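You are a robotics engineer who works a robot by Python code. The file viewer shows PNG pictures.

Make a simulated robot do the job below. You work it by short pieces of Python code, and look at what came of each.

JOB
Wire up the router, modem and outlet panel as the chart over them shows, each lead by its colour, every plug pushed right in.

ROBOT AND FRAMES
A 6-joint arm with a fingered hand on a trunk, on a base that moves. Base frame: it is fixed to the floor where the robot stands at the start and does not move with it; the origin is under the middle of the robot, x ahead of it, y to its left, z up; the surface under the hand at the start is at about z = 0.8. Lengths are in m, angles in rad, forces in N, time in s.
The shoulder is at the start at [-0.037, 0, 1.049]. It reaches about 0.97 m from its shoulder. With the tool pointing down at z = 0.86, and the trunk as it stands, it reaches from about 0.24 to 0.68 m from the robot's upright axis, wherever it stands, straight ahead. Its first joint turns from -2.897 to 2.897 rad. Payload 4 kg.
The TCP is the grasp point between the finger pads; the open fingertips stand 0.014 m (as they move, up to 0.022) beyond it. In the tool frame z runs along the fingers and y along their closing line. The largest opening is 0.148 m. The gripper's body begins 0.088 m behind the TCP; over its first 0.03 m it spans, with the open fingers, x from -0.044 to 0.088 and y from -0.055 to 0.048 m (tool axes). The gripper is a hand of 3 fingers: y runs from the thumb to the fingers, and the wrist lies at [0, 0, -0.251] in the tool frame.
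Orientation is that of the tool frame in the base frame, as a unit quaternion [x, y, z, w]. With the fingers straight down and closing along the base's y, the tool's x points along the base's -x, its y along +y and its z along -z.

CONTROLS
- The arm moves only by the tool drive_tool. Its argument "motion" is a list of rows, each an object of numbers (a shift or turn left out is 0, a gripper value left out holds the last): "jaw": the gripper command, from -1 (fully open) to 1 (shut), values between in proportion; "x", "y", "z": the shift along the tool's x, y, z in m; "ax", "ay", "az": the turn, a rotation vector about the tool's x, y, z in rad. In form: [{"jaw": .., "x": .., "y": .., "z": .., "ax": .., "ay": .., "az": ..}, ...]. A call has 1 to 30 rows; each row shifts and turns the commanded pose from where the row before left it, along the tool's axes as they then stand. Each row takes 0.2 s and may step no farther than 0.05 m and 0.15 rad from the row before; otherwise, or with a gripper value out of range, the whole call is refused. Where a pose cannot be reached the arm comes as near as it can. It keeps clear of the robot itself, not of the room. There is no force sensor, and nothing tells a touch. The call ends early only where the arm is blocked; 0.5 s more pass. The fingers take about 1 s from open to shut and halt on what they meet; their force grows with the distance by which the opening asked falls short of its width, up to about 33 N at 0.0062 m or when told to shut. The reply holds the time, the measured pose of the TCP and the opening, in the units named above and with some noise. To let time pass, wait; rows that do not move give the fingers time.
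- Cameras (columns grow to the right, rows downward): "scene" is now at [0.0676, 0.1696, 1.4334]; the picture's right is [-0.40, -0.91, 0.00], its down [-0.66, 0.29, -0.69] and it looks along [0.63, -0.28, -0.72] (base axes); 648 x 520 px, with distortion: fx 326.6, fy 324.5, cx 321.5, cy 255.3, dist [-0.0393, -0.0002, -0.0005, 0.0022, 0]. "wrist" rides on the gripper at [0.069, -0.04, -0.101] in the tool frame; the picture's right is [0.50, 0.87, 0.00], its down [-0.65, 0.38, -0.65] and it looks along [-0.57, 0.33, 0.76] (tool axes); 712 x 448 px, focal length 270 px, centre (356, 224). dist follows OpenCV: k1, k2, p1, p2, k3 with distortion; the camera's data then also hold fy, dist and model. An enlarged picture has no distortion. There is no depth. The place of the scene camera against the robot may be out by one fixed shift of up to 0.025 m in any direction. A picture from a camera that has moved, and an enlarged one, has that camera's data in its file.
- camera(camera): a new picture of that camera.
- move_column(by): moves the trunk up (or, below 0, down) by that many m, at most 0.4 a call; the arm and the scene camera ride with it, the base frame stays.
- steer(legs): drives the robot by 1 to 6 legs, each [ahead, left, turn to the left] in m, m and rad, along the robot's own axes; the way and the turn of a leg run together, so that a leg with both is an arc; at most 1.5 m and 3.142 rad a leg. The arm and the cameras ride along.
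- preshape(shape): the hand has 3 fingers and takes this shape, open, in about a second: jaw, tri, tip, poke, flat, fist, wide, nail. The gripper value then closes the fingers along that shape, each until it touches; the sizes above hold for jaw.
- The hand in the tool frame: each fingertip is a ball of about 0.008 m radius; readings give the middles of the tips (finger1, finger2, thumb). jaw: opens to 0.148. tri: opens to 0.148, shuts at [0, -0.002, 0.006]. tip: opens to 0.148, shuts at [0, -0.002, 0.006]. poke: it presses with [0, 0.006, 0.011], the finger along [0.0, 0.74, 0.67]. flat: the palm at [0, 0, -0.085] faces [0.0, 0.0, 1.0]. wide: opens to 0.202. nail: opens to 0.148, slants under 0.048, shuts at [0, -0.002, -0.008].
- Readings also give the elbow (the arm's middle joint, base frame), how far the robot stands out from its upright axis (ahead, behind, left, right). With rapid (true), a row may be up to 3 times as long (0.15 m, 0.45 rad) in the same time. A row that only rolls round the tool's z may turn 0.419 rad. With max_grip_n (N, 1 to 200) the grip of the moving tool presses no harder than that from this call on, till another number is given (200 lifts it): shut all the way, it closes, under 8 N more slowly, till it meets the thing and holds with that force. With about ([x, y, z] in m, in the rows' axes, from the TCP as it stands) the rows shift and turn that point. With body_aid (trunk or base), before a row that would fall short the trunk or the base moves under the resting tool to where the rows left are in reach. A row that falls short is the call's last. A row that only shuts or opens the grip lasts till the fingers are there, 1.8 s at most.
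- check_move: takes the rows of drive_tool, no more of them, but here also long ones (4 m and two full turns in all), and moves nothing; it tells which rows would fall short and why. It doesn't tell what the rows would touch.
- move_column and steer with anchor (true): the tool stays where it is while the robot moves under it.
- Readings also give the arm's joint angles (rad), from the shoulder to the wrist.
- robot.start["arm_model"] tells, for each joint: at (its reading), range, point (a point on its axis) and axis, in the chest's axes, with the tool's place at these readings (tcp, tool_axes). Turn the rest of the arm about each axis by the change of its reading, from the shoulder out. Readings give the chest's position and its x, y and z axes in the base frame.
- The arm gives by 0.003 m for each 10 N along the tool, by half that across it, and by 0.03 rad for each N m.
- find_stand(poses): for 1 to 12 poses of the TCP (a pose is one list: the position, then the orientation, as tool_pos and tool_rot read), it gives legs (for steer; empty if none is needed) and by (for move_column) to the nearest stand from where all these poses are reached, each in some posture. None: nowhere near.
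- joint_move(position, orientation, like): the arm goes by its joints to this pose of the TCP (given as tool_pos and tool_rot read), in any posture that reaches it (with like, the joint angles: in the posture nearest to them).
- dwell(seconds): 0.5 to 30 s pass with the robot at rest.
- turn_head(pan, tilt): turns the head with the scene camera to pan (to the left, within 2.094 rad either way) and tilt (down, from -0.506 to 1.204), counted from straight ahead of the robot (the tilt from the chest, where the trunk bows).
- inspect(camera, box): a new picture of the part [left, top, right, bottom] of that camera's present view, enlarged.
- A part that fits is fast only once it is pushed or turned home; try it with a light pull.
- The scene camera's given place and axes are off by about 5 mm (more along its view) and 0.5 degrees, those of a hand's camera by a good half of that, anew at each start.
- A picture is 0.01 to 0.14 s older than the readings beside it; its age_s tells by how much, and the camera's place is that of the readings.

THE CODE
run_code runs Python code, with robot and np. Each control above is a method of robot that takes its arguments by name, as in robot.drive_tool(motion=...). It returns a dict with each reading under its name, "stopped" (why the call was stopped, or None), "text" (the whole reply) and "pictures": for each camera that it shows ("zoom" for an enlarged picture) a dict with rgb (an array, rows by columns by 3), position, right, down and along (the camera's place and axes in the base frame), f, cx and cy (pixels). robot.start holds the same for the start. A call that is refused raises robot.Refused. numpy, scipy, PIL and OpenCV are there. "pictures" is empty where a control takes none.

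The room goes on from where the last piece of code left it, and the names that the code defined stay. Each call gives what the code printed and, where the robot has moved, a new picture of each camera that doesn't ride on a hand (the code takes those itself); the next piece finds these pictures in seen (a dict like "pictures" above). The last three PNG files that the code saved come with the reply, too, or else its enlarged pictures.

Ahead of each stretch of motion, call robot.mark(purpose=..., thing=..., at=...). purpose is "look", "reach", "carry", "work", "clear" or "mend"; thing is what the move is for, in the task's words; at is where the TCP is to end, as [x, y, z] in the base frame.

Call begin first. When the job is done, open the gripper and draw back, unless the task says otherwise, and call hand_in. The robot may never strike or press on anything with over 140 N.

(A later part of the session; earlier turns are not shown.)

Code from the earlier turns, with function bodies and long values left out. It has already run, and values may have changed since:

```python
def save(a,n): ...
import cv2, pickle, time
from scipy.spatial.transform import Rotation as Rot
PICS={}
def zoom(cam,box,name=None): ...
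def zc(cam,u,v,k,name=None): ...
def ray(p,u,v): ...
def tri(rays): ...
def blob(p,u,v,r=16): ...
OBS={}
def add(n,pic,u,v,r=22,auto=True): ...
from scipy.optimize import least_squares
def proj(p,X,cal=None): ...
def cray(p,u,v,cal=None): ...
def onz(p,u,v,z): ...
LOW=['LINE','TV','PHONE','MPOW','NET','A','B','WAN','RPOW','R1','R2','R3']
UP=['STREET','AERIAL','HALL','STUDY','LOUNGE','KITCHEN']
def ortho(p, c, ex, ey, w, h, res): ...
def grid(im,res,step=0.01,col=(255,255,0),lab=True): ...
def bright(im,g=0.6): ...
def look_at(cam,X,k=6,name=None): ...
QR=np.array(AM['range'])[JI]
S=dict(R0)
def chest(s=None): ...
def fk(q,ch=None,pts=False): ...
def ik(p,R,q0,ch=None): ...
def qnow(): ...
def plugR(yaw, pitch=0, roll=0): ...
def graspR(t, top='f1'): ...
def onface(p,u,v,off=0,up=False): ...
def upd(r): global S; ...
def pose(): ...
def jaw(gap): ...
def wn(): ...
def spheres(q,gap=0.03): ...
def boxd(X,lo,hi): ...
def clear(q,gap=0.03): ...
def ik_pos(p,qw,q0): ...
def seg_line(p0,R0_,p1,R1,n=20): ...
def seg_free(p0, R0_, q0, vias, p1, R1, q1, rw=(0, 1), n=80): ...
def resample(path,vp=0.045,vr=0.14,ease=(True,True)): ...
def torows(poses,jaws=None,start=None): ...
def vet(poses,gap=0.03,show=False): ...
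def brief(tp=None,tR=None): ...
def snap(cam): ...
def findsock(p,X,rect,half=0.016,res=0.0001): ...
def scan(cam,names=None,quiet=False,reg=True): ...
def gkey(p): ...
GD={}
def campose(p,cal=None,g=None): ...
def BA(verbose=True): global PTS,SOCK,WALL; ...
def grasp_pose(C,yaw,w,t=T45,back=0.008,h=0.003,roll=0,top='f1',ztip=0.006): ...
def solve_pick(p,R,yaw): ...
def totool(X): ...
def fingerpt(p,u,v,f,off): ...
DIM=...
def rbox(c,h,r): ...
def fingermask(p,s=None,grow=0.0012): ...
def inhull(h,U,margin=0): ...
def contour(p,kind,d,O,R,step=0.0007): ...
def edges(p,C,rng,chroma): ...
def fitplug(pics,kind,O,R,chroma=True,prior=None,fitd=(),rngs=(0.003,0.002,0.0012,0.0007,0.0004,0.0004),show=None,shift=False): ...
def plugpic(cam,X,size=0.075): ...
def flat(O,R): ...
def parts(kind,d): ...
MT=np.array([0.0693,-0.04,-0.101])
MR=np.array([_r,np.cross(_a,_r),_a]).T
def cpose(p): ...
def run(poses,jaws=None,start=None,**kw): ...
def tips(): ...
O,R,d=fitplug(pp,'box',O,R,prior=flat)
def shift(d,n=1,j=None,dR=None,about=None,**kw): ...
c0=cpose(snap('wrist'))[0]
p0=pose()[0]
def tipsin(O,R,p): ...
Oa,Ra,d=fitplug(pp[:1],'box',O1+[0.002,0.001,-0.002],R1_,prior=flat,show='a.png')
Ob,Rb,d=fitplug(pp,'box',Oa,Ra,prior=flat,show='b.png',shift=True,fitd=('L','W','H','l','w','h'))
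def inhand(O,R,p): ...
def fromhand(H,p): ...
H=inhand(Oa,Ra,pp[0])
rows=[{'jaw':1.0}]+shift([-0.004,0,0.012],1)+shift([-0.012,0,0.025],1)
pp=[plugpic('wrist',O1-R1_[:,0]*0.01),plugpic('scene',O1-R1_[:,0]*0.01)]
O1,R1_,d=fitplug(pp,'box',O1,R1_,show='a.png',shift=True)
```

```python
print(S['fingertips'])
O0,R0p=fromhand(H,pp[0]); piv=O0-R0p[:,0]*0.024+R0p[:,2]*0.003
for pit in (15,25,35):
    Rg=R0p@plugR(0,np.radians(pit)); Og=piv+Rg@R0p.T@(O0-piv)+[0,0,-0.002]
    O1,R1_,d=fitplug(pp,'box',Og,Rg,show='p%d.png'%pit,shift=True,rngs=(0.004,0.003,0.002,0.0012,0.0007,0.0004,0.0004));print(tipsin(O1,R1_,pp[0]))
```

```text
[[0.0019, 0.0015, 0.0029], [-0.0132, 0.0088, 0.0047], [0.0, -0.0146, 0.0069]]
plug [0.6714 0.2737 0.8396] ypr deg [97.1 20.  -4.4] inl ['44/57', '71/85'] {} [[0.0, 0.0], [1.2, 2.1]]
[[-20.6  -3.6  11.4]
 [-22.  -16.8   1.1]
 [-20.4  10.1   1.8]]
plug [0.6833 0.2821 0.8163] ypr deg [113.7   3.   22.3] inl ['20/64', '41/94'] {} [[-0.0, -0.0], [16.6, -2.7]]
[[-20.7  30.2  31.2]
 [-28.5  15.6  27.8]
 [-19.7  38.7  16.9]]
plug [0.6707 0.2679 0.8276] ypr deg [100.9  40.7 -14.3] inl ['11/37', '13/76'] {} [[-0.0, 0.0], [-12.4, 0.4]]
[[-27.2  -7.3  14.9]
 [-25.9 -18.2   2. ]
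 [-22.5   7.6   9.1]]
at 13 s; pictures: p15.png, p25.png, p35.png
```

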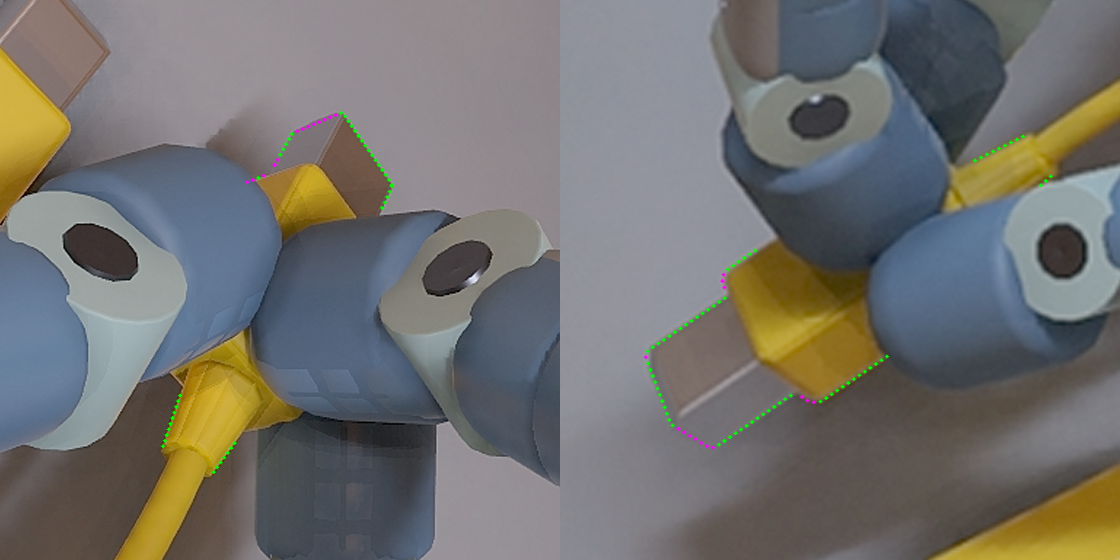

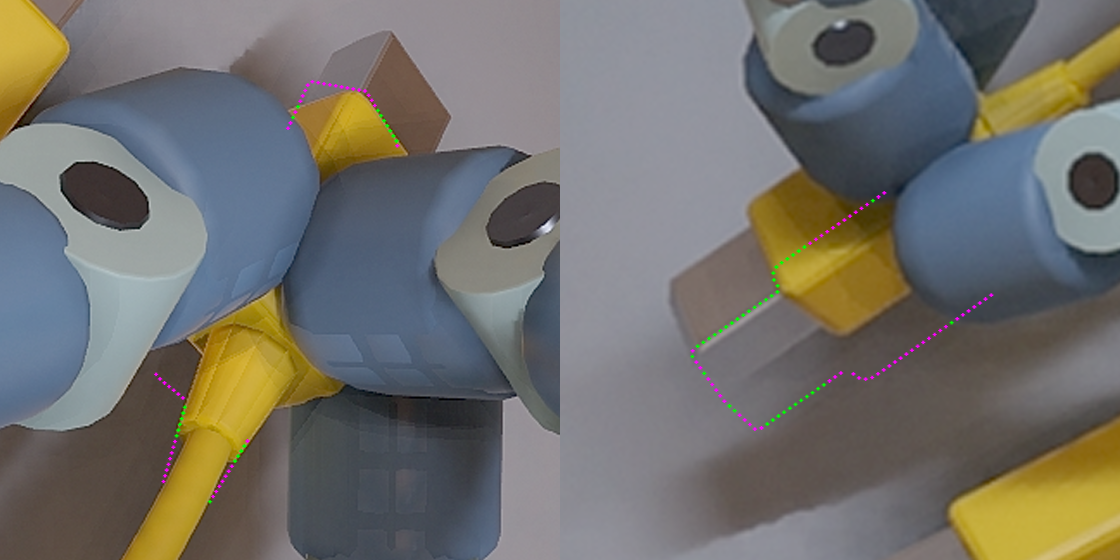

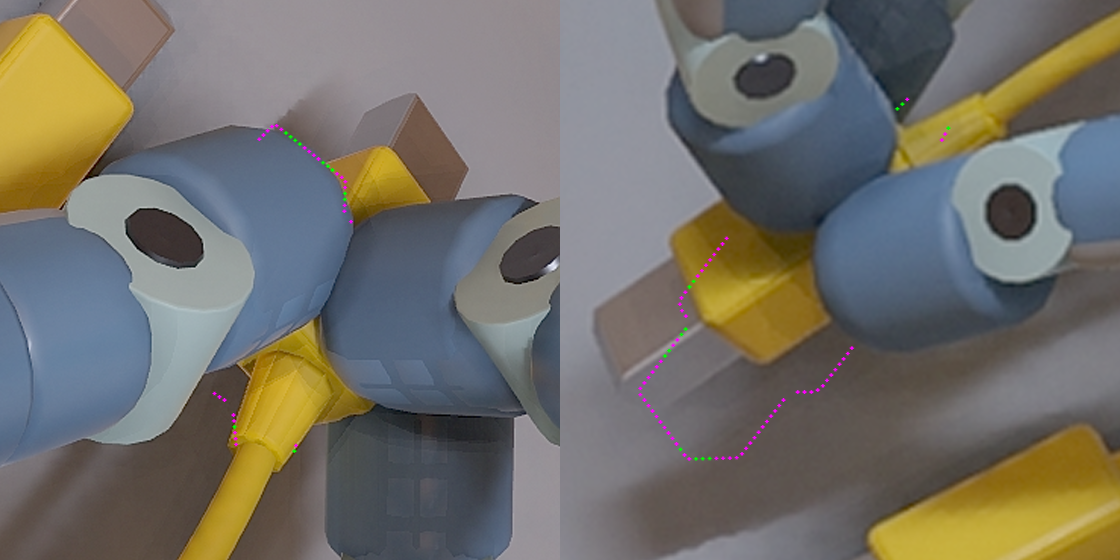

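```python
LOG=[]
def logstate():
    p=snap('wrist'); R=np.array([p['right'],p['down'],p['along']]).T; U,_,Vt=np.linalg.svd(R); Rt=U@Vt@MR.T; c=p['position']-Rt@MT
    LOG.append(dict(S=dict(S),c=c,Rt=Rt)); tp,tR=pose(); print('reading-cam base',np.round((tp-c)*1000,1),'tool',np.round((tp-c)@tR*1000,1),'rot',np.round(Rot.from_matrix(tR@Rt.T).as_rotvec()*1000,1))
logstate(); scan('wrist'); scan('scene',quiet=True); BA()
O0,R0p=fromhand(H,pp[0]); piv=O0-R0p[:,0]*0.024+R0p[:,2]*0.003
Rg=R0p@plugR(0,np.radians(17)); Og=piv+Rg@R0p.T@(O0-piv)+[0,0,-0.002]
O1,R1_,d=fitplug(pp,'box',Og,Rg,show='a.png',shift=True,rngs=(0.004,0.003,0.002,0.0012,0.0007,0.0004,0.0004));print(tipsin(O1,R1_,pp[0]))
PPB=pp; SB=dict(S)
```

```text
reading-cam base [-2.  -0.5 -0.1] tool [ 0.9 -1.8 -0.1] rot [1.5 1.  1.4]
wrist LINE d mm [-0.08  1.27  0.33] size 4.9 4.8
wrist TV d mm [-0.08  1.44  0.33] size 4.9 4.8
cost 14.4 n 327 WALL [0.8011 0.8015 0.9245 1.0644 0.0589 0.798 ] sd [0.0015 0.0014 0.0014 0.0013 0.0022 0.0017]
wrist [ 0.0017  0.0025  0.0018 -0.0022 -0.0001 -0.0003] sd [0.001  0.0008 0.0014 0.0018 0.0015 0.0019] scene [ 0.0017  0.0019  0.0044  0.0009 -0.0003 -0.002  -0.0035 -0.0098  0.0055]
scene [0.0914 0.1742 1.4905] [ 0.14 -0.18  0.14  0.13 -0.5   0.13] 15 rms mm 0.036
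wrist [ 0.3279 -0.0449  1.3446] [ 0.18  0.29  0.33  0.44 -1.    0.16] 13 rms mm 0.035
scene [0.0701 0.1703 1.4364] [-0.1   0.03 -0.11 -0.02  0.01 -0.08] 15 rms mm 0.036
scene [0.1261 0.1703 1.4364] [-0.01  0.05 -0.05 -0.1   0.11  0.09] 15 rms mm 0.038
wrist [ 0.3846 -0.0445  1.3451] [-0.27  0.07 -0.44 -0.43  0.72  0.1 ] 13 rms mm 0.041
wrist [0.6245 0.2039 0.9602] [-0.14  0.15  0.09  0.13 -0.06  0.28] 1 rms mm 0.001
scene [0.1253 0.1704 1.4364] [-0.08  0.01  0.03 -0.02  0.16  0.02] 14 rms mm 0.038
wrist [0.6141 0.1943 0.9529] [ 0.19 -0.4  -0.22 -0.12  0.2  -0.52] 2 rms mm 0.003
scene [0.1253 0.1703 1.4364] [ 0.05  0.07  0.   -0.    0.22  0.03] 14 rms mm 0.039
plug [0.6718 0.2725 0.8394] ypr deg [96.9 20.2 -4.5] inl ['43/57', '64/79'] {} [[-0.0, 0.0], [-4.0, 3.1]]
[[-19.9  -3.5  11.6]
 [-21.2 -16.8   1.2]
 [-19.7  10.1   1.9]]
at 13 s; pictures: a.png
```

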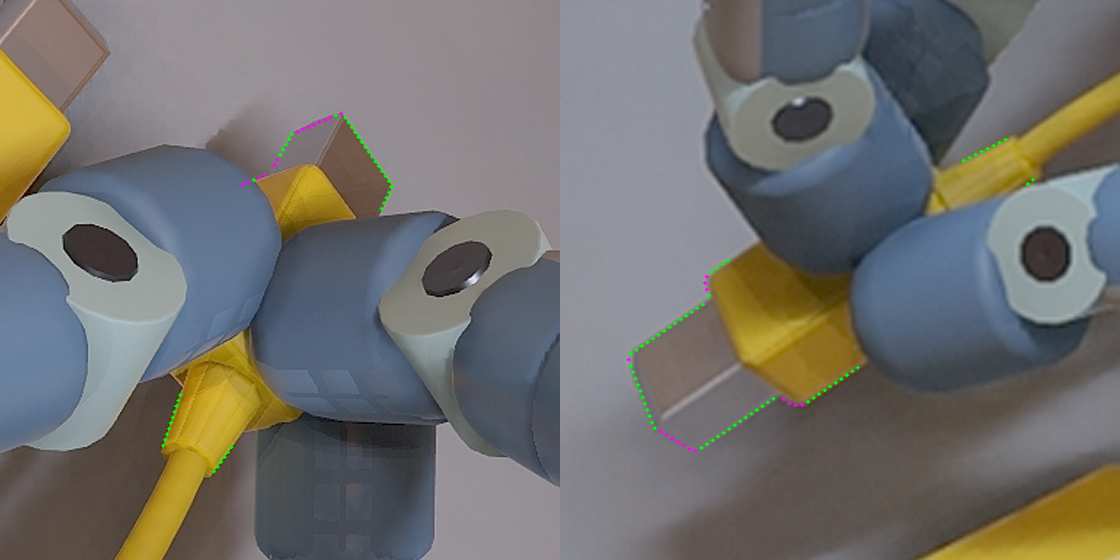

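```python
def overlay(p,k=1):
    im=bright(p['rgb']).copy(); o,Rc=campose(p)
    for (tp,tR),col in ((cpose(PPB[0]),(255,0,0)),(pose(),(0,255,0))):
        for f in S['fingertips']:
            X=tp+tR@np.array(f); u,v=proj(p,X); cv2.circle(im,(int(u*8),int(v*8)),int(8*0.008*p['f']/((X-o)@Rc[:,2])),col,1,cv2.LINE_AA,3)
    return im
save(overlay(PPB[0]),'a.png'); save(cv2.resize(overlay(PPB[1])[110:370,200:560],None,fx=3,fy=3,interpolation=cv2.INTER_CUBIC),'b.png')
pw=snap('wrist'); save(cv2.resize(bright(pw['rgb']),None,fx=2,fy=2,interpolation=cv2.INTER_CUBIC),'c.png')
```

```text
at 13 s; pictures: a.png, b.png, c.png
```

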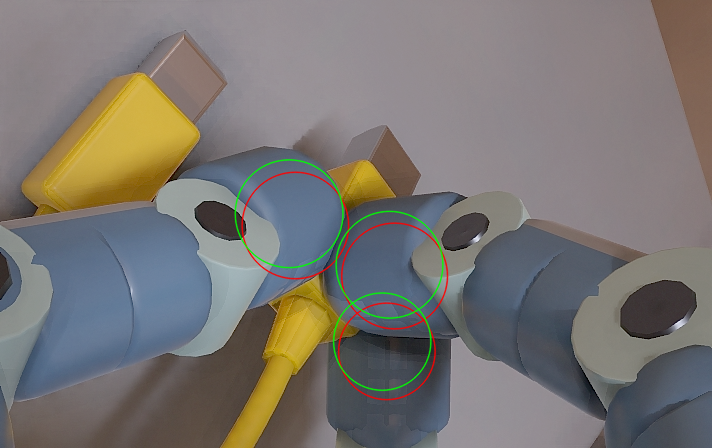

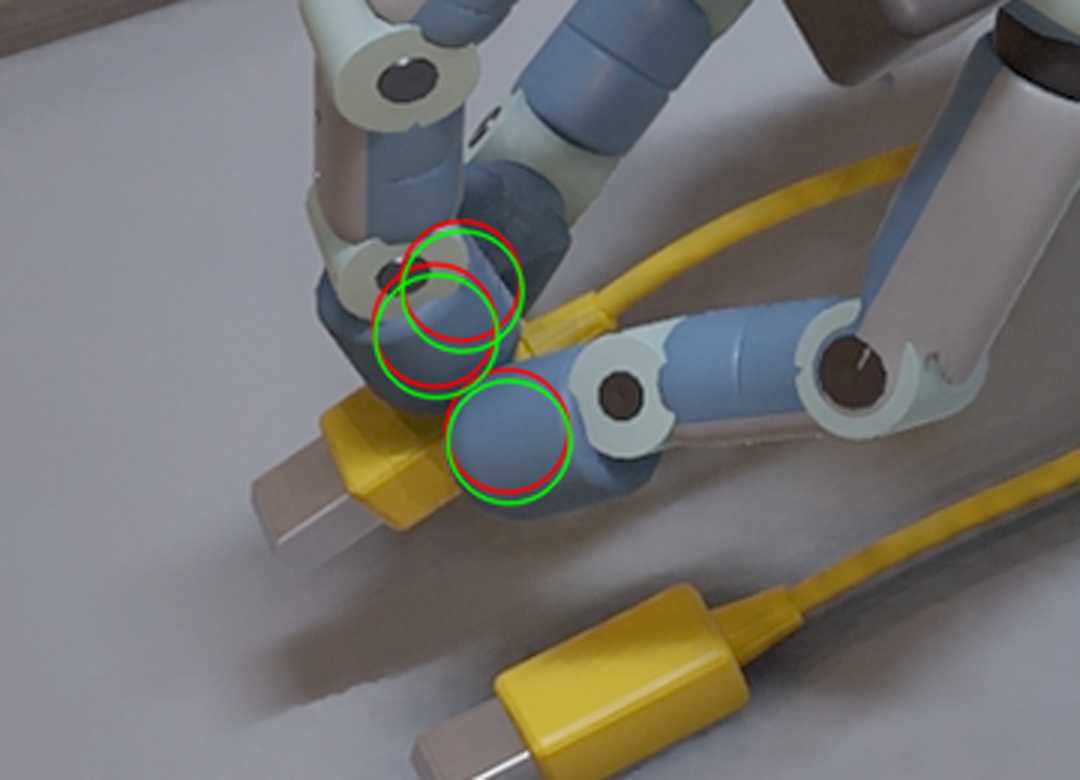

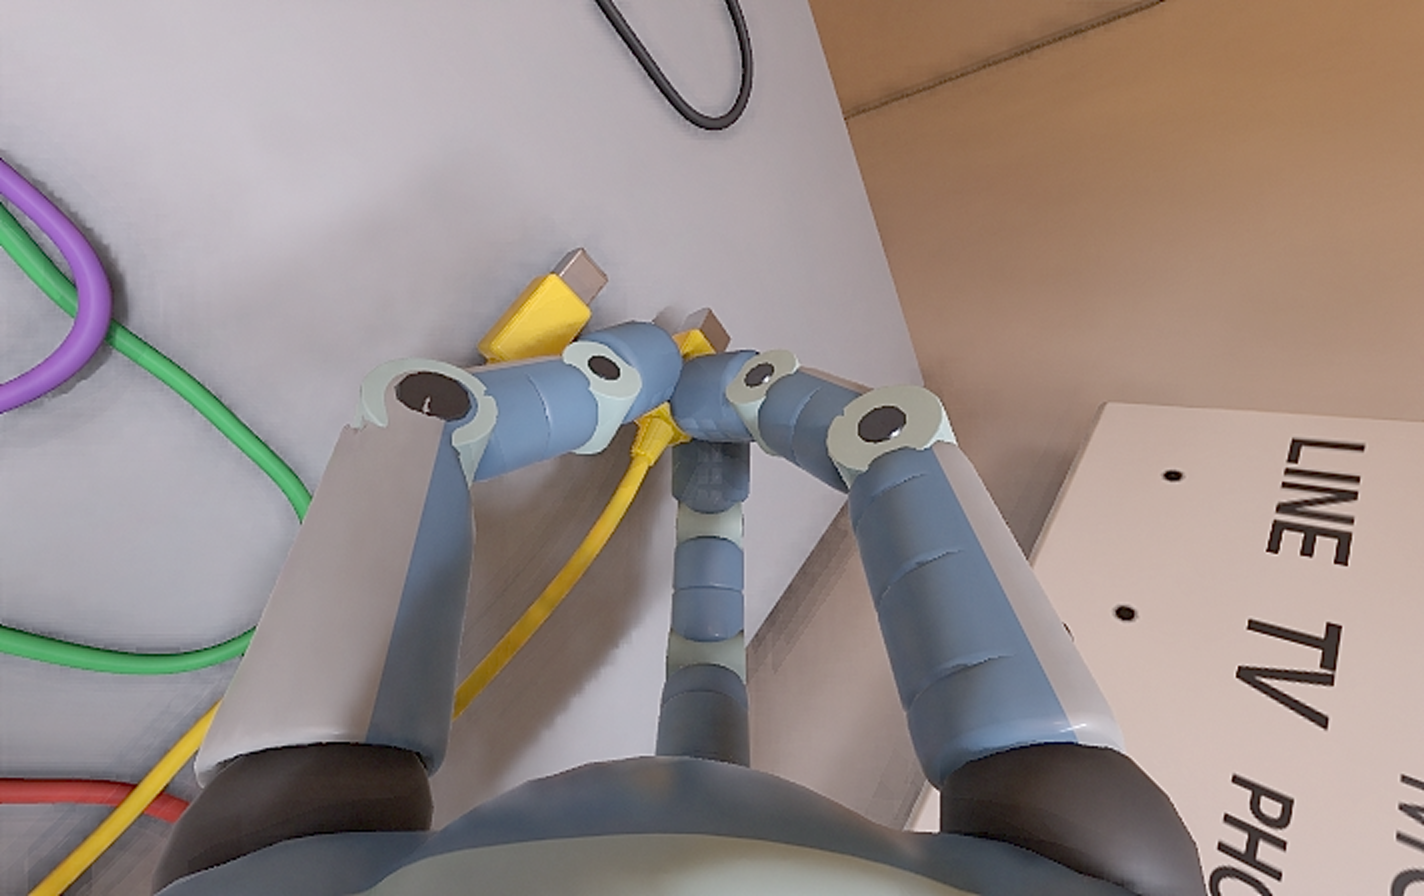

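```python
H=inhand(O1,R1_,pp[0]); print(H[0],Rot.from_matrix(H[1].T@graspR(0).T).as_euler('ZYX',degrees=True))
def ins_pose(H,n,kind,stand,roll=0):
    Rs=plugR(WALL[4],0,roll); R=Rs@H[1].T; O=SOCK[n]-wn()*(DIM[kind]['l']+stand); return O-R@H[0],R
def branches(p,R):
    out=[]
    for q4 in(-2.4,-1.2,0,1.2,2.4):
        for q5 in(-0.6,0.6):
            for q6 in(-2,0,2):
                q,e=ik(p,R,[-np.arctan2(p[1],p[0]),0.7,1.1,q4,q5,q6]); q[3:]=(q[3:]+np.pi)%(2*np.pi)-np.pi
                if e<1e-3 and q[2]>0 and (q>QR[:,0]+0.05).all() and (q<QR[:,1]-0.05).all() and not any(np.abs(q-o).max()<0.05 for o in out): out.append(q)
    return out
ip,iR=ins_pose(H,'R1','box',0.02); B=branches(ip,iR); print(ip,B)
for n in LOW+UP: print(n,np.round(branches(*ins_pose(H,n,'box',0.0)),2).tolist())
for q1 in B:
    poses=resample(seg_free(*pose(),qnow(),[[0.655,0.17,0.93],[0.66,-0.1,0.95],ip-wn()*0.04+[0,0,0.005]],ip,iR,q1,rw=(0.0,0.9))); vet(poses,0.012)
    print(robot.check_move(motion=torows(poses))['text'])
```

```text
[-0.0006 -0.0027  0.0257] [ -9.2706 -69.7896  10.9154]
[ 0.7576 -0.2049  0.9348] [array([ 0.4278,  0.6939,  1.6035, -0.8382, -0.7243,  1.6974]), array([ 0.4277,  0.694 ,  1.6038,  2.3039,  0.7247, -1.4448])]
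LINE [[-0.6, 0.79, 1.42, 0.89, -0.66, 0.42], [-0.6, 0.79, 1.42, -2.25, 0.66, -2.73]]
TV [[-0.51, 0.73, 1.55, -2.42, 0.65, -2.58], [-0.51, 0.73, 1.55, 0.72, -0.65, 0.56]]
PHONE [[-0.42, 0.68, 1.64, -2.59, 0.65, -2.44], [-0.42, 0.68, 1.64, 0.55, -0.65, 0.7]]
MPOW [[-0.32, 0.64, 1.71, -2.77, 0.64, -2.31], [-0.32, 0.64, 1.71, 0.37, -0.64, 0.83]]
NET [[-0.21, 0.61, 1.76, 0.2, -0.64, 0.96]]
A [[-0.05, 0.6, 1.78, -0.08, -0.65, 1.15]]
B [[0.06, 0.61, 1.77, -0.26, -0.65, 1.28]]
WAN [[0.22, 0.64, 1.7, -0.52, -0.66, 1.47], [0.22, 0.64, 1.7, 2.62, 0.66, -1.67]]
RPOW [[0.32, 0.68, 1.63, -0.69, -0.67, 1.6], [0.32, 0.68, 1.63, 2.45, 0.67, -1.54]]
R1 [[0.41, 0.73, 1.53, -0.86, -0.69, 1.74], [0.41, 0.73, 1.53, 2.28, 0.69, -1.41]]
R2 [[0.5, 0.79, 1.4, -1.02, -0.7, 1.88], [0.5, 0.79, 1.4, 2.12, 0.7, -1.26]]
R3 [[0.57, 0.87, 1.23, -1.18, -0.72, 2.04], [0.57, 0.88, 1.23, 1.96, 0.72, -1.11]]
STREET [[-0.37, 0.41, 1.65, -2.41, 0.41, -2.68], [-0.37, 0.41, 1.65, 0.73, -0.41, 0.46]]
AERIAL [[-0.22, 0.37, 1.71, -2.78, 0.36, -2.36], [-0.22, 0.37, 1.71, 0.36, -0.36, 0.78]]
HALL [[-0.07, 0.35, 1.74, -0.07, -0.35, 1.16]]
STUDY [[0.08, 0.36, 1.72, -0.49, -0.38, 1.53], [0.08, 0.36, 1.72, 2.65, 0.38, -1.61]]
LOUNGE [[0.23, 0.4, 1.66, -0.83, -0.44, 1.82], [0.23, 0.4, 1.66, 2.31, 0.44, -1.32]]
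KITCHEN [[0.37, 0.47, 1.55, -1.09, -0.52, 2.05], [0.37, 0.47, 1.55, 2.05, 0.52, -1.1]]
rows 20 maxdq 0.24 ikerr 0.0000 limit 0.57 q_end [ 0.43  0.69  1.6  -0.84 -0.72  1.7 ] {'table': (0.051, 'tip', 0), 'wall': (0.082, 'tip', 19), 'right': (0.115, 'wrist', 19), 'low': (0.037, 'tip', 19), 'up': (0.038, 'wrist', 0)}
every row is in reach
fingertips at the last pose, as now bent (base frame): [[0.759, -0.205, 0.934], [0.761, -0.218, 0.927], [0.759, -0.193, 0.927]]
rows 17 maxdq 0.18 ikerr 0.0000 limit 0.56 q_end [ 0.43  0.69  1.6   2.3   0.72 -1.44] {'table': (0.054, 'tip', 0), 'wall': (0.082, 'tip', 16), 'right': (0.115, 'wrist', 16), 'low': (0.037, 'tip', 16), 'up': (0.04, 'wrist', 0)}
every row is in reach
fingertips at the last pose, as now bent (base frame): [[0.759, -0.205, 0.934], [0.761, -0.218, 0.927], [0.759, -0.193, 0.927]]
at 13 s; pictures: scene
```

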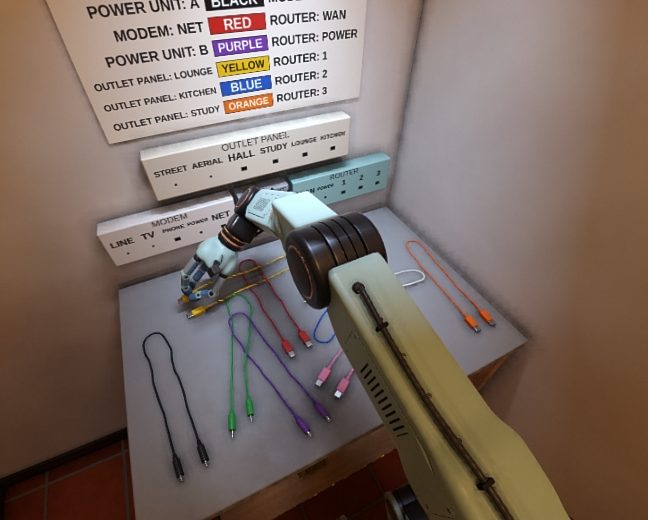

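```python
r=run(poses); logstate()
O1,R1_=fromhand(H,snap('wrist'))
pp=[plugpic('wrist',O1),plugpic('scene',O1,0.15)]
save(bright(pp[0]['rgb']),'a.png');save(bright(pp[1]['rgb']),'b.png');save(bright(snap('wrist')['rgb']),'c.png'); print(tips())
scan('wrist');scan('scene',quiet=True)
```

```text
t 16.7 pos [ 0.7594 -0.2051  0.9348] gap 0.0128 q [ 0.43  0.69  1.6   2.3   0.71 -1.44] stopped None | err mm [ 1.8 -0.2  0. ] rot [-0.0028  0.0078 -0.002 ]
reading-cam base [1.3 1.4 0.5] tool [ 1.4 -0.7  1.2] rot [ 0.5 -0.7 -0.1]
(array([-0.0009,  0.0138,  0.014 ]), [0.0016, 0.005, 0.0044])
wrist RPOW d mm [-0.01  0.11 -0.37] size 6.9 6.7
wrist R1 d mm [ 0.03 -0.45 -0.35] size 13.2 9.2
at 17 s; pictures: scene, a.png, b.png, c.png
```

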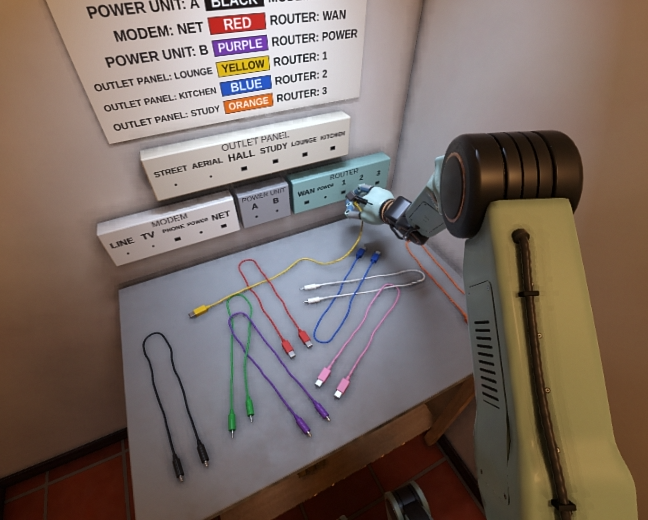

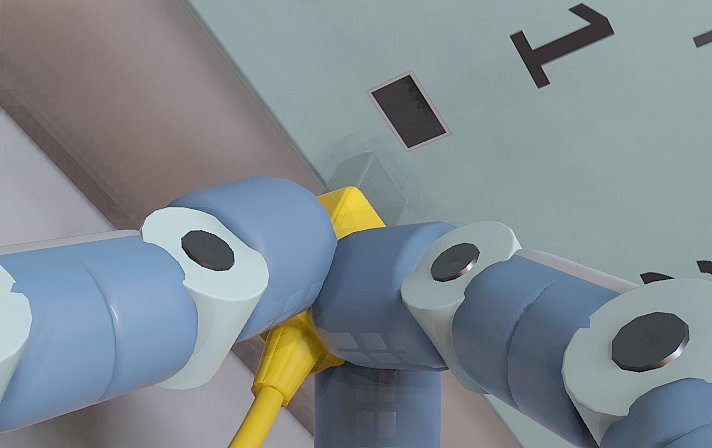

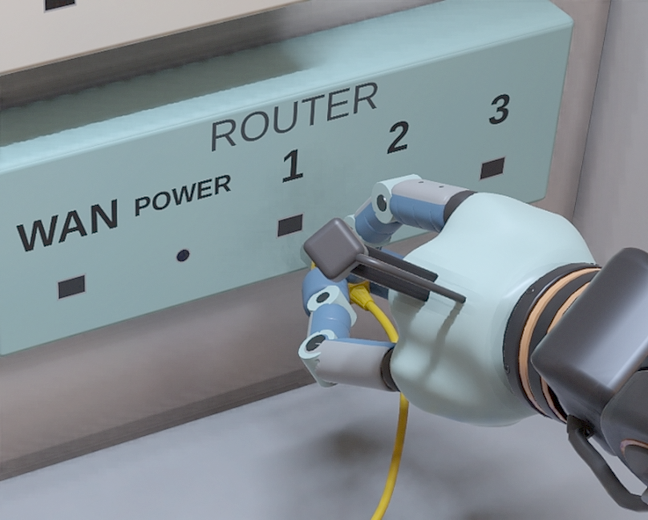

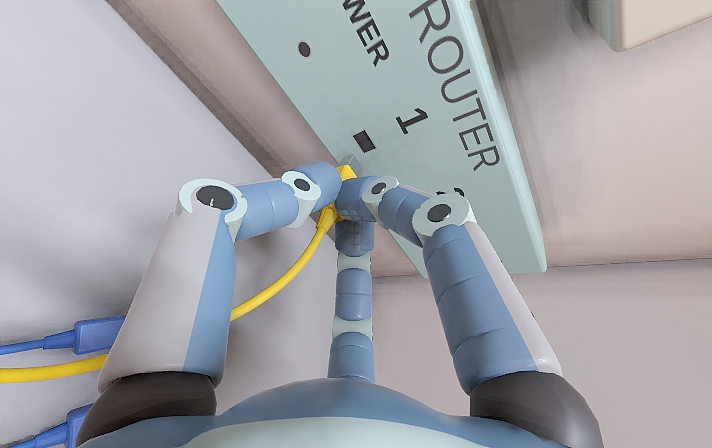

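```python
BA()
Hc=((O1-campose(pp[0])[0])@campose(pp[0])[1])
MT=np.array([0.0679,-0.0391,-0.1013]); H=(H[0]-np.array([0.0014,-0.0009,0.0003]),H[1])
def stretch(im,lo=1,hi=99):
    a,b=np.percentile(im,[lo,hi]); return np.clip((im.astype(float)-a)/(b-a)*255,0,255).astype(np.uint8)
z=zc('wrist',345,178,6); z['fm']=fingermask(z); save(cv2.resize(stretch(z['rgb'][:,130:580]),None,fx=2.2,fy=2.2,interpolation=cv2.INTER_CUBIC),'a.png')
O0,R0p=fromhand(H,pp[0])
def pinchprior(p,pen=None):
    cp,cR=cpose(p); T=cp+np.array(S['fingertips'])@cR.T
    def f(O,R):
        q=(T-O)@R; return [(q[1,1]+q[2,1])/2/0.0003]
    return f
piv=O0-R0p[:,0]*0.021
for pit in (3,8):
    Rg=R0p@plugR(0,np.radians(pit)); Og=piv+Rg@R0p.T@(O0-piv)+[0,0,-0.001]
    O1,R1_,d=fitplug([z],'box',Og,Rg,show='p%d.png'%pit,prior=pinchprior(z));print(tipsin(O1,R1_,z))
```

```text
cost 17.1 n 377 WALL [0.8001 0.8005 0.9251 1.0648 0.0581 0.7986] sd [0.0009 0.0009 0.0013 0.0012 0.0019 0.0016]
wrist [ 0.002   0.0024  0.0015 -0.0021 -0.0002  0.0001] sd [0.0009 0.0007 0.0011 0.0018 0.0014 0.0016] scene [ 0.0017  0.002   0.0042  0.0008  0.0001 -0.0015 -0.0035 -0.0097  0.0056]
scene [0.0914 0.1742 1.4905] [ 0.13 -0.21  0.14 -0.04 -0.5   0.06] 15 rms mm 0.036
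wrist [ 0.3279 -0.0449  1.3446] [ 0.19  0.37  0.36  0.52 -1.03  0.07] 13 rms mm 0.041
scene [0.0701 0.1703 1.4364] [-0.06  0.04 -0.12  0.03 -0.04 -0.07] 15 rms mm 0.038
scene [0.1261 0.1703 1.4364] [-0.01  0.04 -0.05 -0.06  0.07  0.08] 15 rms mm 0.036
wrist [ 0.3846 -0.0445  1.3451] [-0.31  0.17 -0.38 -0.37  0.76 -0.06] 13 rms mm 0.044
wrist [0.6245 0.2039 0.9602] [-0.14  0.18  0.2   0.24 -0.16  0.31] 1 rms mm 0.002
scene [0.1253 0.1704 1.4364] [-0.09 -0.    0.02  0.02  0.12  0.01] 14 rms mm 0.040
wrist [0.6141 0.1943 0.9529] [ 0.01 -0.6  -0.05 -0.09  0.05 -0.25] 2 rms mm 0.011
scene [0.1253 0.1703 1.4364] [ 0.03  0.06 -0.    0.04  0.18  0.02] 14 rms mm 0.036
scene [0.1254 0.1703 1.4364] [ 0.    0.06  0.02  0.    0.15 -0.02] 17 rms mm 0.045
wrist [ 0.6728 -0.148   1.0112] [ 0.24 -0.01 -0.34  0.19  0.16 -0.01] 2 rms mm 0.008
plug [ 0.7838 -0.2027  0.9212] ypr deg [4.3 0.7 1.5] inl ['31/38'] {} 
[[-24.1  -1.   11.7]
 [-22.5 -12.5   5.7]
 [-23.4  12.5   5.8]]
plug [ 0.7803 -0.2026  0.9191] ypr deg [ 5.6 14.1  1.5] inl ['12/27'] {} 
[[-23.4  -1.    8.7]
 [-20.6 -12.5   3.2]
 [-21.1  12.5   3.1]]
at 17 s; pictures: a.png, p3.png, p8.png
```

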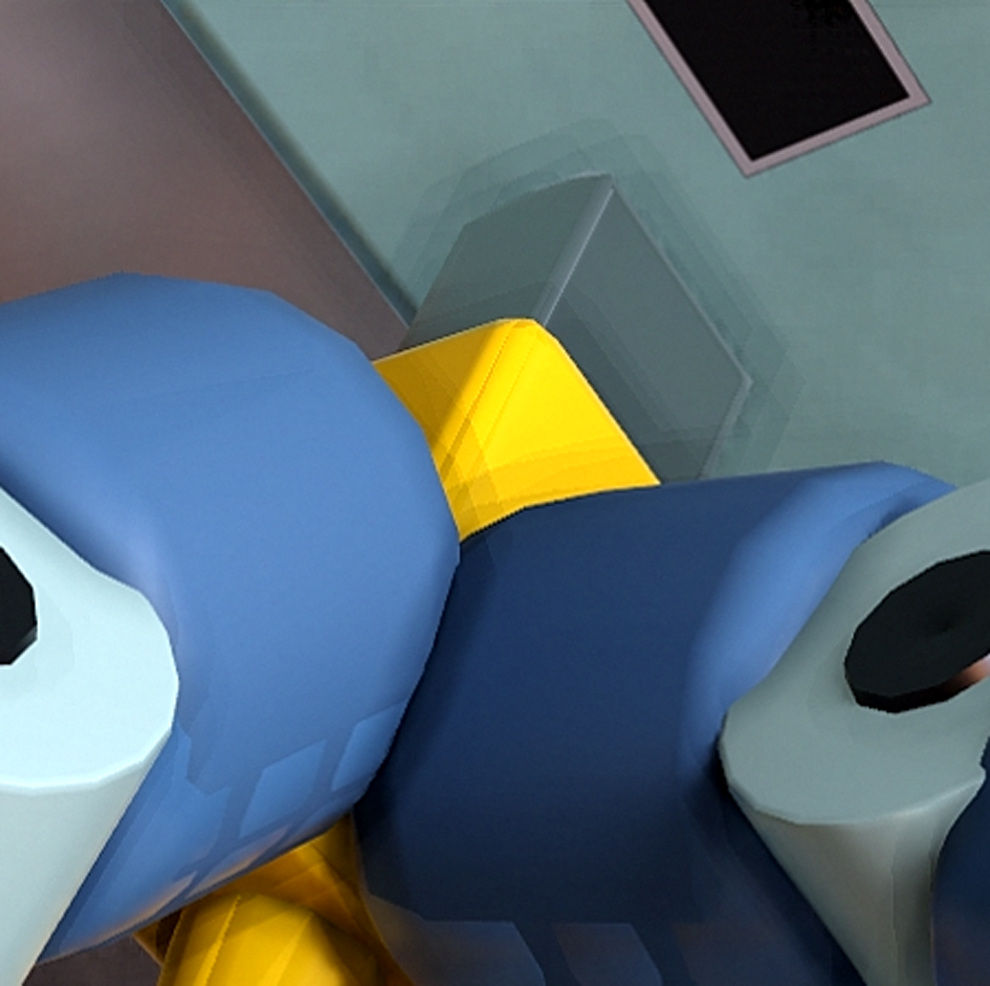

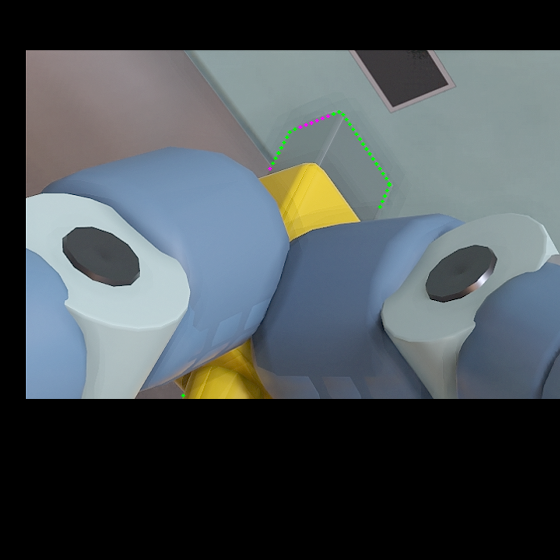

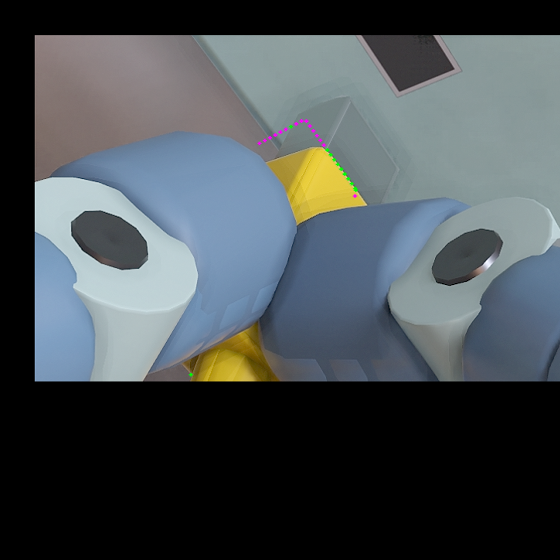

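```python
pf=plugpic('wrist',O0); Rg=R0p@plugR(0,np.radians(3)); Og=piv+Rg@R0p.T@(O0-piv)+[0,0,-0.001]
O1,R1_,d=fitplug([pf],'box',Og,Rg,prior=pinchprior(pf)); H=inhand(O1,R1_,pf)
r=upd(robot.drive_tool(motion=[{'jaw':jaw(0.009)}])); brief(); print(tips())
O1,R1_=fromhand(H,snap('wrist')); pf=plugpic('wrist',O1-R1_[:,0]*0.01)
save(bright(pf['rgb']),'b.png')
O1,R1_,d=fitplug([pf],'box',O1,R1_,show='a.png',prior=pinchprior(pf));print(tipsin(O1,R1_,pf))
```

```text
plug [ 0.7826 -0.2023  0.9219] ypr deg [ 5.2 -0.2  2.7] inl ['48/56'] {} 
t 17.4 pos [ 0.7595 -0.2052  0.9347] gap 0.0128 q [ 0.43  0.7   1.6   2.3   0.71 -1.44] stopped None
(array([0.0002, 0.0133, 0.0147]), [0.0017, 0.0055, 0.0048])
plug [ 0.7827 -0.2021  0.9229] ypr deg [ 4.8 -0.9  2.1] inl ['50/56'] {} 
[[-22.3  -0.6  11.9]
 [-21.1 -12.2   4.5]
 [-22.1  12.3   3.8]]
at 17 s; pictures: scene, b.png, a.png
```

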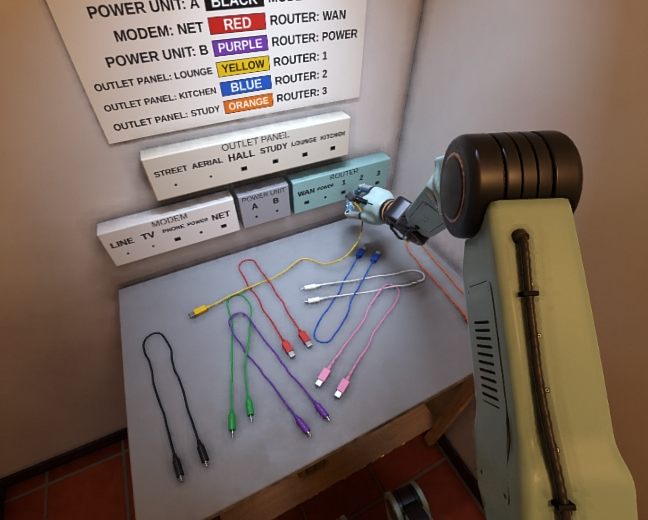

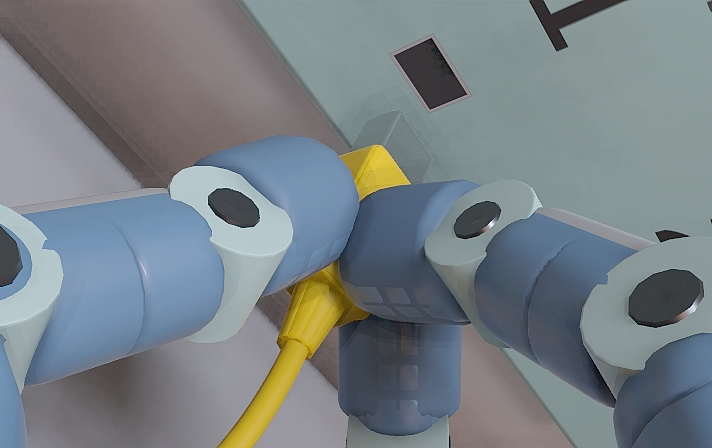

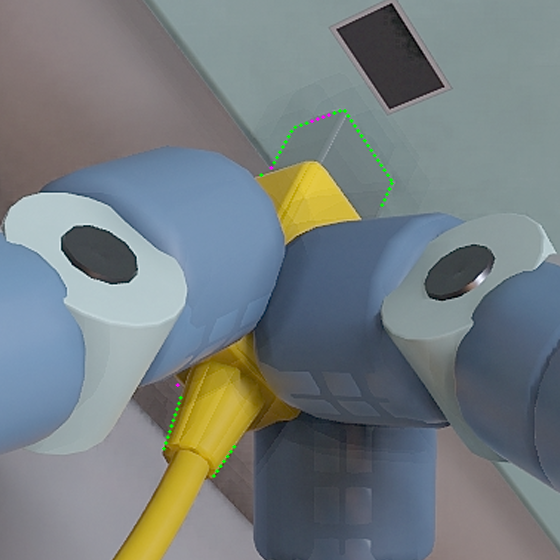

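```python
Scur=dict(S); S=SB
Ob,Rb,d=fitplug(PPB,'box',[0.6712,0.2735,0.8396],plugR(np.radians(97),np.radians(20),np.radians(-3)),show='a.png',rngs=(0.002,0.0012,0.0007,0.0004,0.0004),fitd=('bl',));print(tipsin(Ob,Rb,PPB[0]))
Ob2,Rb2,d=fitplug(PPB[:1],'box',Ob,Rb,show='b.png',prior=pinchprior(PPB[0]),rngs=(0.002,0.0012,0.0007,0.0004,0.0004));print(tipsin(Ob2,Rb2,PPB[0]))
S=Scur
scan('wrist'); print(SOCK['R1'], O1+R1_[:,0]*0.012)
```

```text
plug [0.6724 0.2739 0.8379] ypr deg [98.3 18.6 -3.5] inl ['44/57', '64/81'] {'bl': np.float64(10.53)} 
[[-21.   -0.7  14.1]
 [-22.8 -14.    3.9]
 [-20.7  12.9   4.3]]
plug [0.6724 0.2737 0.8379] ypr deg [98.9 17.9 -2.3] inl ['41/56'] {} 
[[-20.6  -0.2  14.4]
 [-22.8 -13.7   4.5]
 [-20.4  13.1   4.4]]
wrist RPOW d mm [-0.    0.03  0.23] size 6.8 6.6
wrist R1 d mm [ 0.   -0.05  0.25] size 13.0 9.0
[ 0.8116 -0.1983  0.9251] [ 0.7946 -0.2011  0.9231]
at 17 s; pictures: a.png, b.png
```

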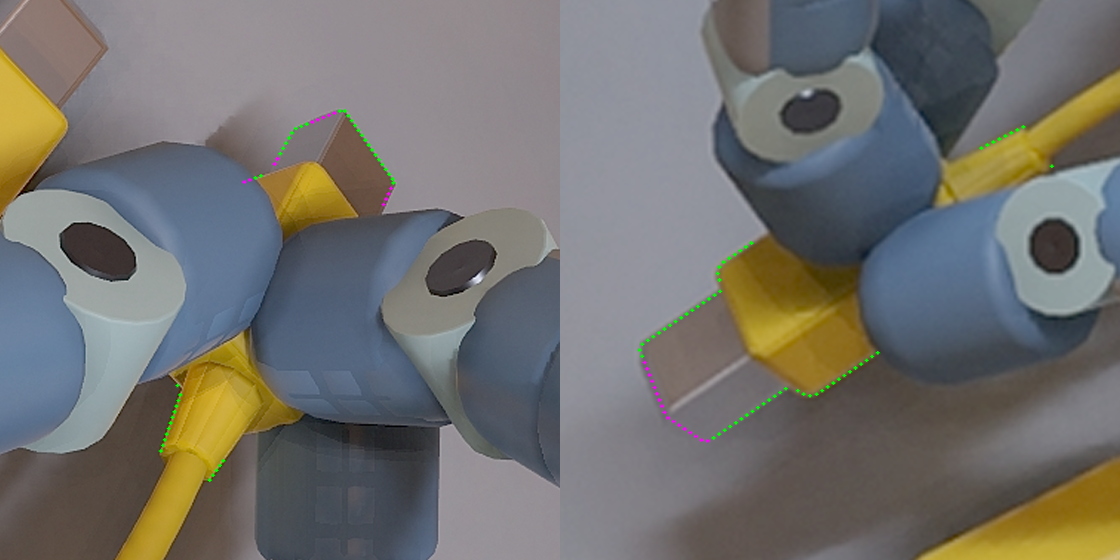

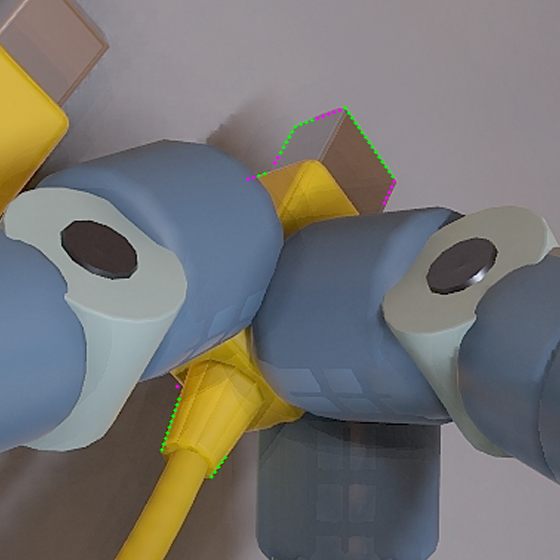

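```python
def localize(names=None,quiet=True):
    """correct this stop's wrist-camera pose from the sockets in view"""
    out=scan('wrist',names,quiet=True); p0=snap('wrist'); k=gkey(p0); obs=[]
    for n,o in OBS.items():
        for pic,u,v in o:
            if n in SOCK and gkey(PICS[pic])==k: obs.append((SOCK[n],PICS[pic],u,v))
    obs+=LABOBS.get(k,[])
    if not obs: print('no sockets seen'); return
    def res(g):
        GD[k]=g; r=[g[:3]/0.0006,g[3:]/0.001]
        for X,p,u,v in obs: r.append((proj(p,X)-[u,v])*np.linalg.norm(X-p['position'])/p['f']/0.0001)
        return np.concatenate(r)
    s=least_squares(res,np.zeros(6),x_scale=0.001,loss='soft_l1'); GD[k]=s.x
    print('loc',list(out),len(obs),np.round(s.x*1000,2),'cost %.1f'%s.cost)
LABOBS={}
def rel(O,R,n,kind):
    Rw=plugR(WALL[4]); tip=O+R[:,0]*DIM[kind]['l']; e=Rot.from_matrix(Rw.T@R).as_euler('ZYX',degrees=True)
    print('tip vs %s (in,left,up) mm'%n,np.round((tip-SOCK[n])@Rw*1000,2),'ypr',np.round(e,1)); return (tip-SOCK[n])@Rw
def measure(kind,n=None,chroma=True,show='a.png',rngs=(0.002,0.0012,0.0007,0.0004,0.0004),loc=True):
    global H,PF,PO,PR
    if loc: localize()
    O,R=fromhand(H,snap('wrist')); PF=plugpic('wrist',O-R[:,0]*0.009,0.062)
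    PO,PR,d=fitplug([PF],kind,O,R,show=show,prior=pinchprior(PF),rngs=rngs,chroma=chroma); H=inhand(PO,PR,PF); print(tipsin(PO,PR,PF).tolist())
    if n: return rel(PO,PR,n,kind)
def aim(n,kind,stand,rot=1.0,off=(0,0)):
    cp,cR=cpose(PF); Rw=plugR(WALL[4])
    if kind=='box': w=Rot.from_matrix(Rw@PR.T).as_rotvec()
    else: w=np.cross(PR[:,0],Rw[:,0])
    dR=Rot.from_rotvec(w*rot).as_matrix(); tip=PO+PR[:,0]*DIM[kind]['l']; tgt=SOCK[n]+Rw@[-stand,off[0],off[1]]
    return (cp,cR),(tgt+dR@(cp-tip),dR@cR)
H=inhand(O1,R1_,pf); measure('box','R1')
st,tg=aim('R1','box',0.003,rot=0.7)
robot.mark(purpose='work',thing='yellow plug into router port 1',at=(tg[0]+wn()*0.015).tolist())
r=run(seg_line(*st,*tg,2)[1:],start=st); logstate(); measure('box','R1',show='b.png')
save(stretch(look_at('wrist',SOCK['R1'],6)['rgb']),'c.png')
```

```text
loc ['RPOW', 'R1'] 4 [ 0.17 -0.02 -0.33  0.1   0.08 -0.03] cost 0.2
plug [ 0.7828 -0.2021  0.9226] ypr deg [ 4.8 -0.9  1.8] inl ['47/54'] {} 
[[-22.2, -0.7, 11.9], [-21.0, -12.2, 4.4], [-22.0, 12.2, 3.8]]
tip vs R1 (in,left,up) mm [-17.06  -1.86  -2.3 ] ypr [ 1.5 -0.9  1.8]
t 18.3 pos [ 0.7724 -0.2035  0.937 ] gap 0.0129 q [ 0.4   0.7   1.56  2.32  0.66 -1.45] stopped None | err mm [-0.5 -2.1 -0.2] rot [ 0.0067 -0.0031  0.0002]
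reading-cam base [-0.  -3.3 -0.3] tool [-1.9  2.8 -0.1] rot [ 1.5  1.2 -2.4]
loc ['RPOW'] 1 [-0.23 -2.01 -0.38 -0.14  0.16 -0.19] cost 2.8
plug [ 0.7965 -0.2002  0.9247] ypr deg [ 4.7 -2.1  0.6] inl ['47/60'] {} 
[[-22.4, -0.0, 12.6], [-21.2, -12.8, 6.5], [-22.2, 12.9, 4.6]]
tip vs R1 (in,left,up) mm [-3.2  -0.77  0.1 ] ypr [ 1.3 -2.1  0.6]
at 18 s; pictures: scene, a.png, b.png, c.png
```

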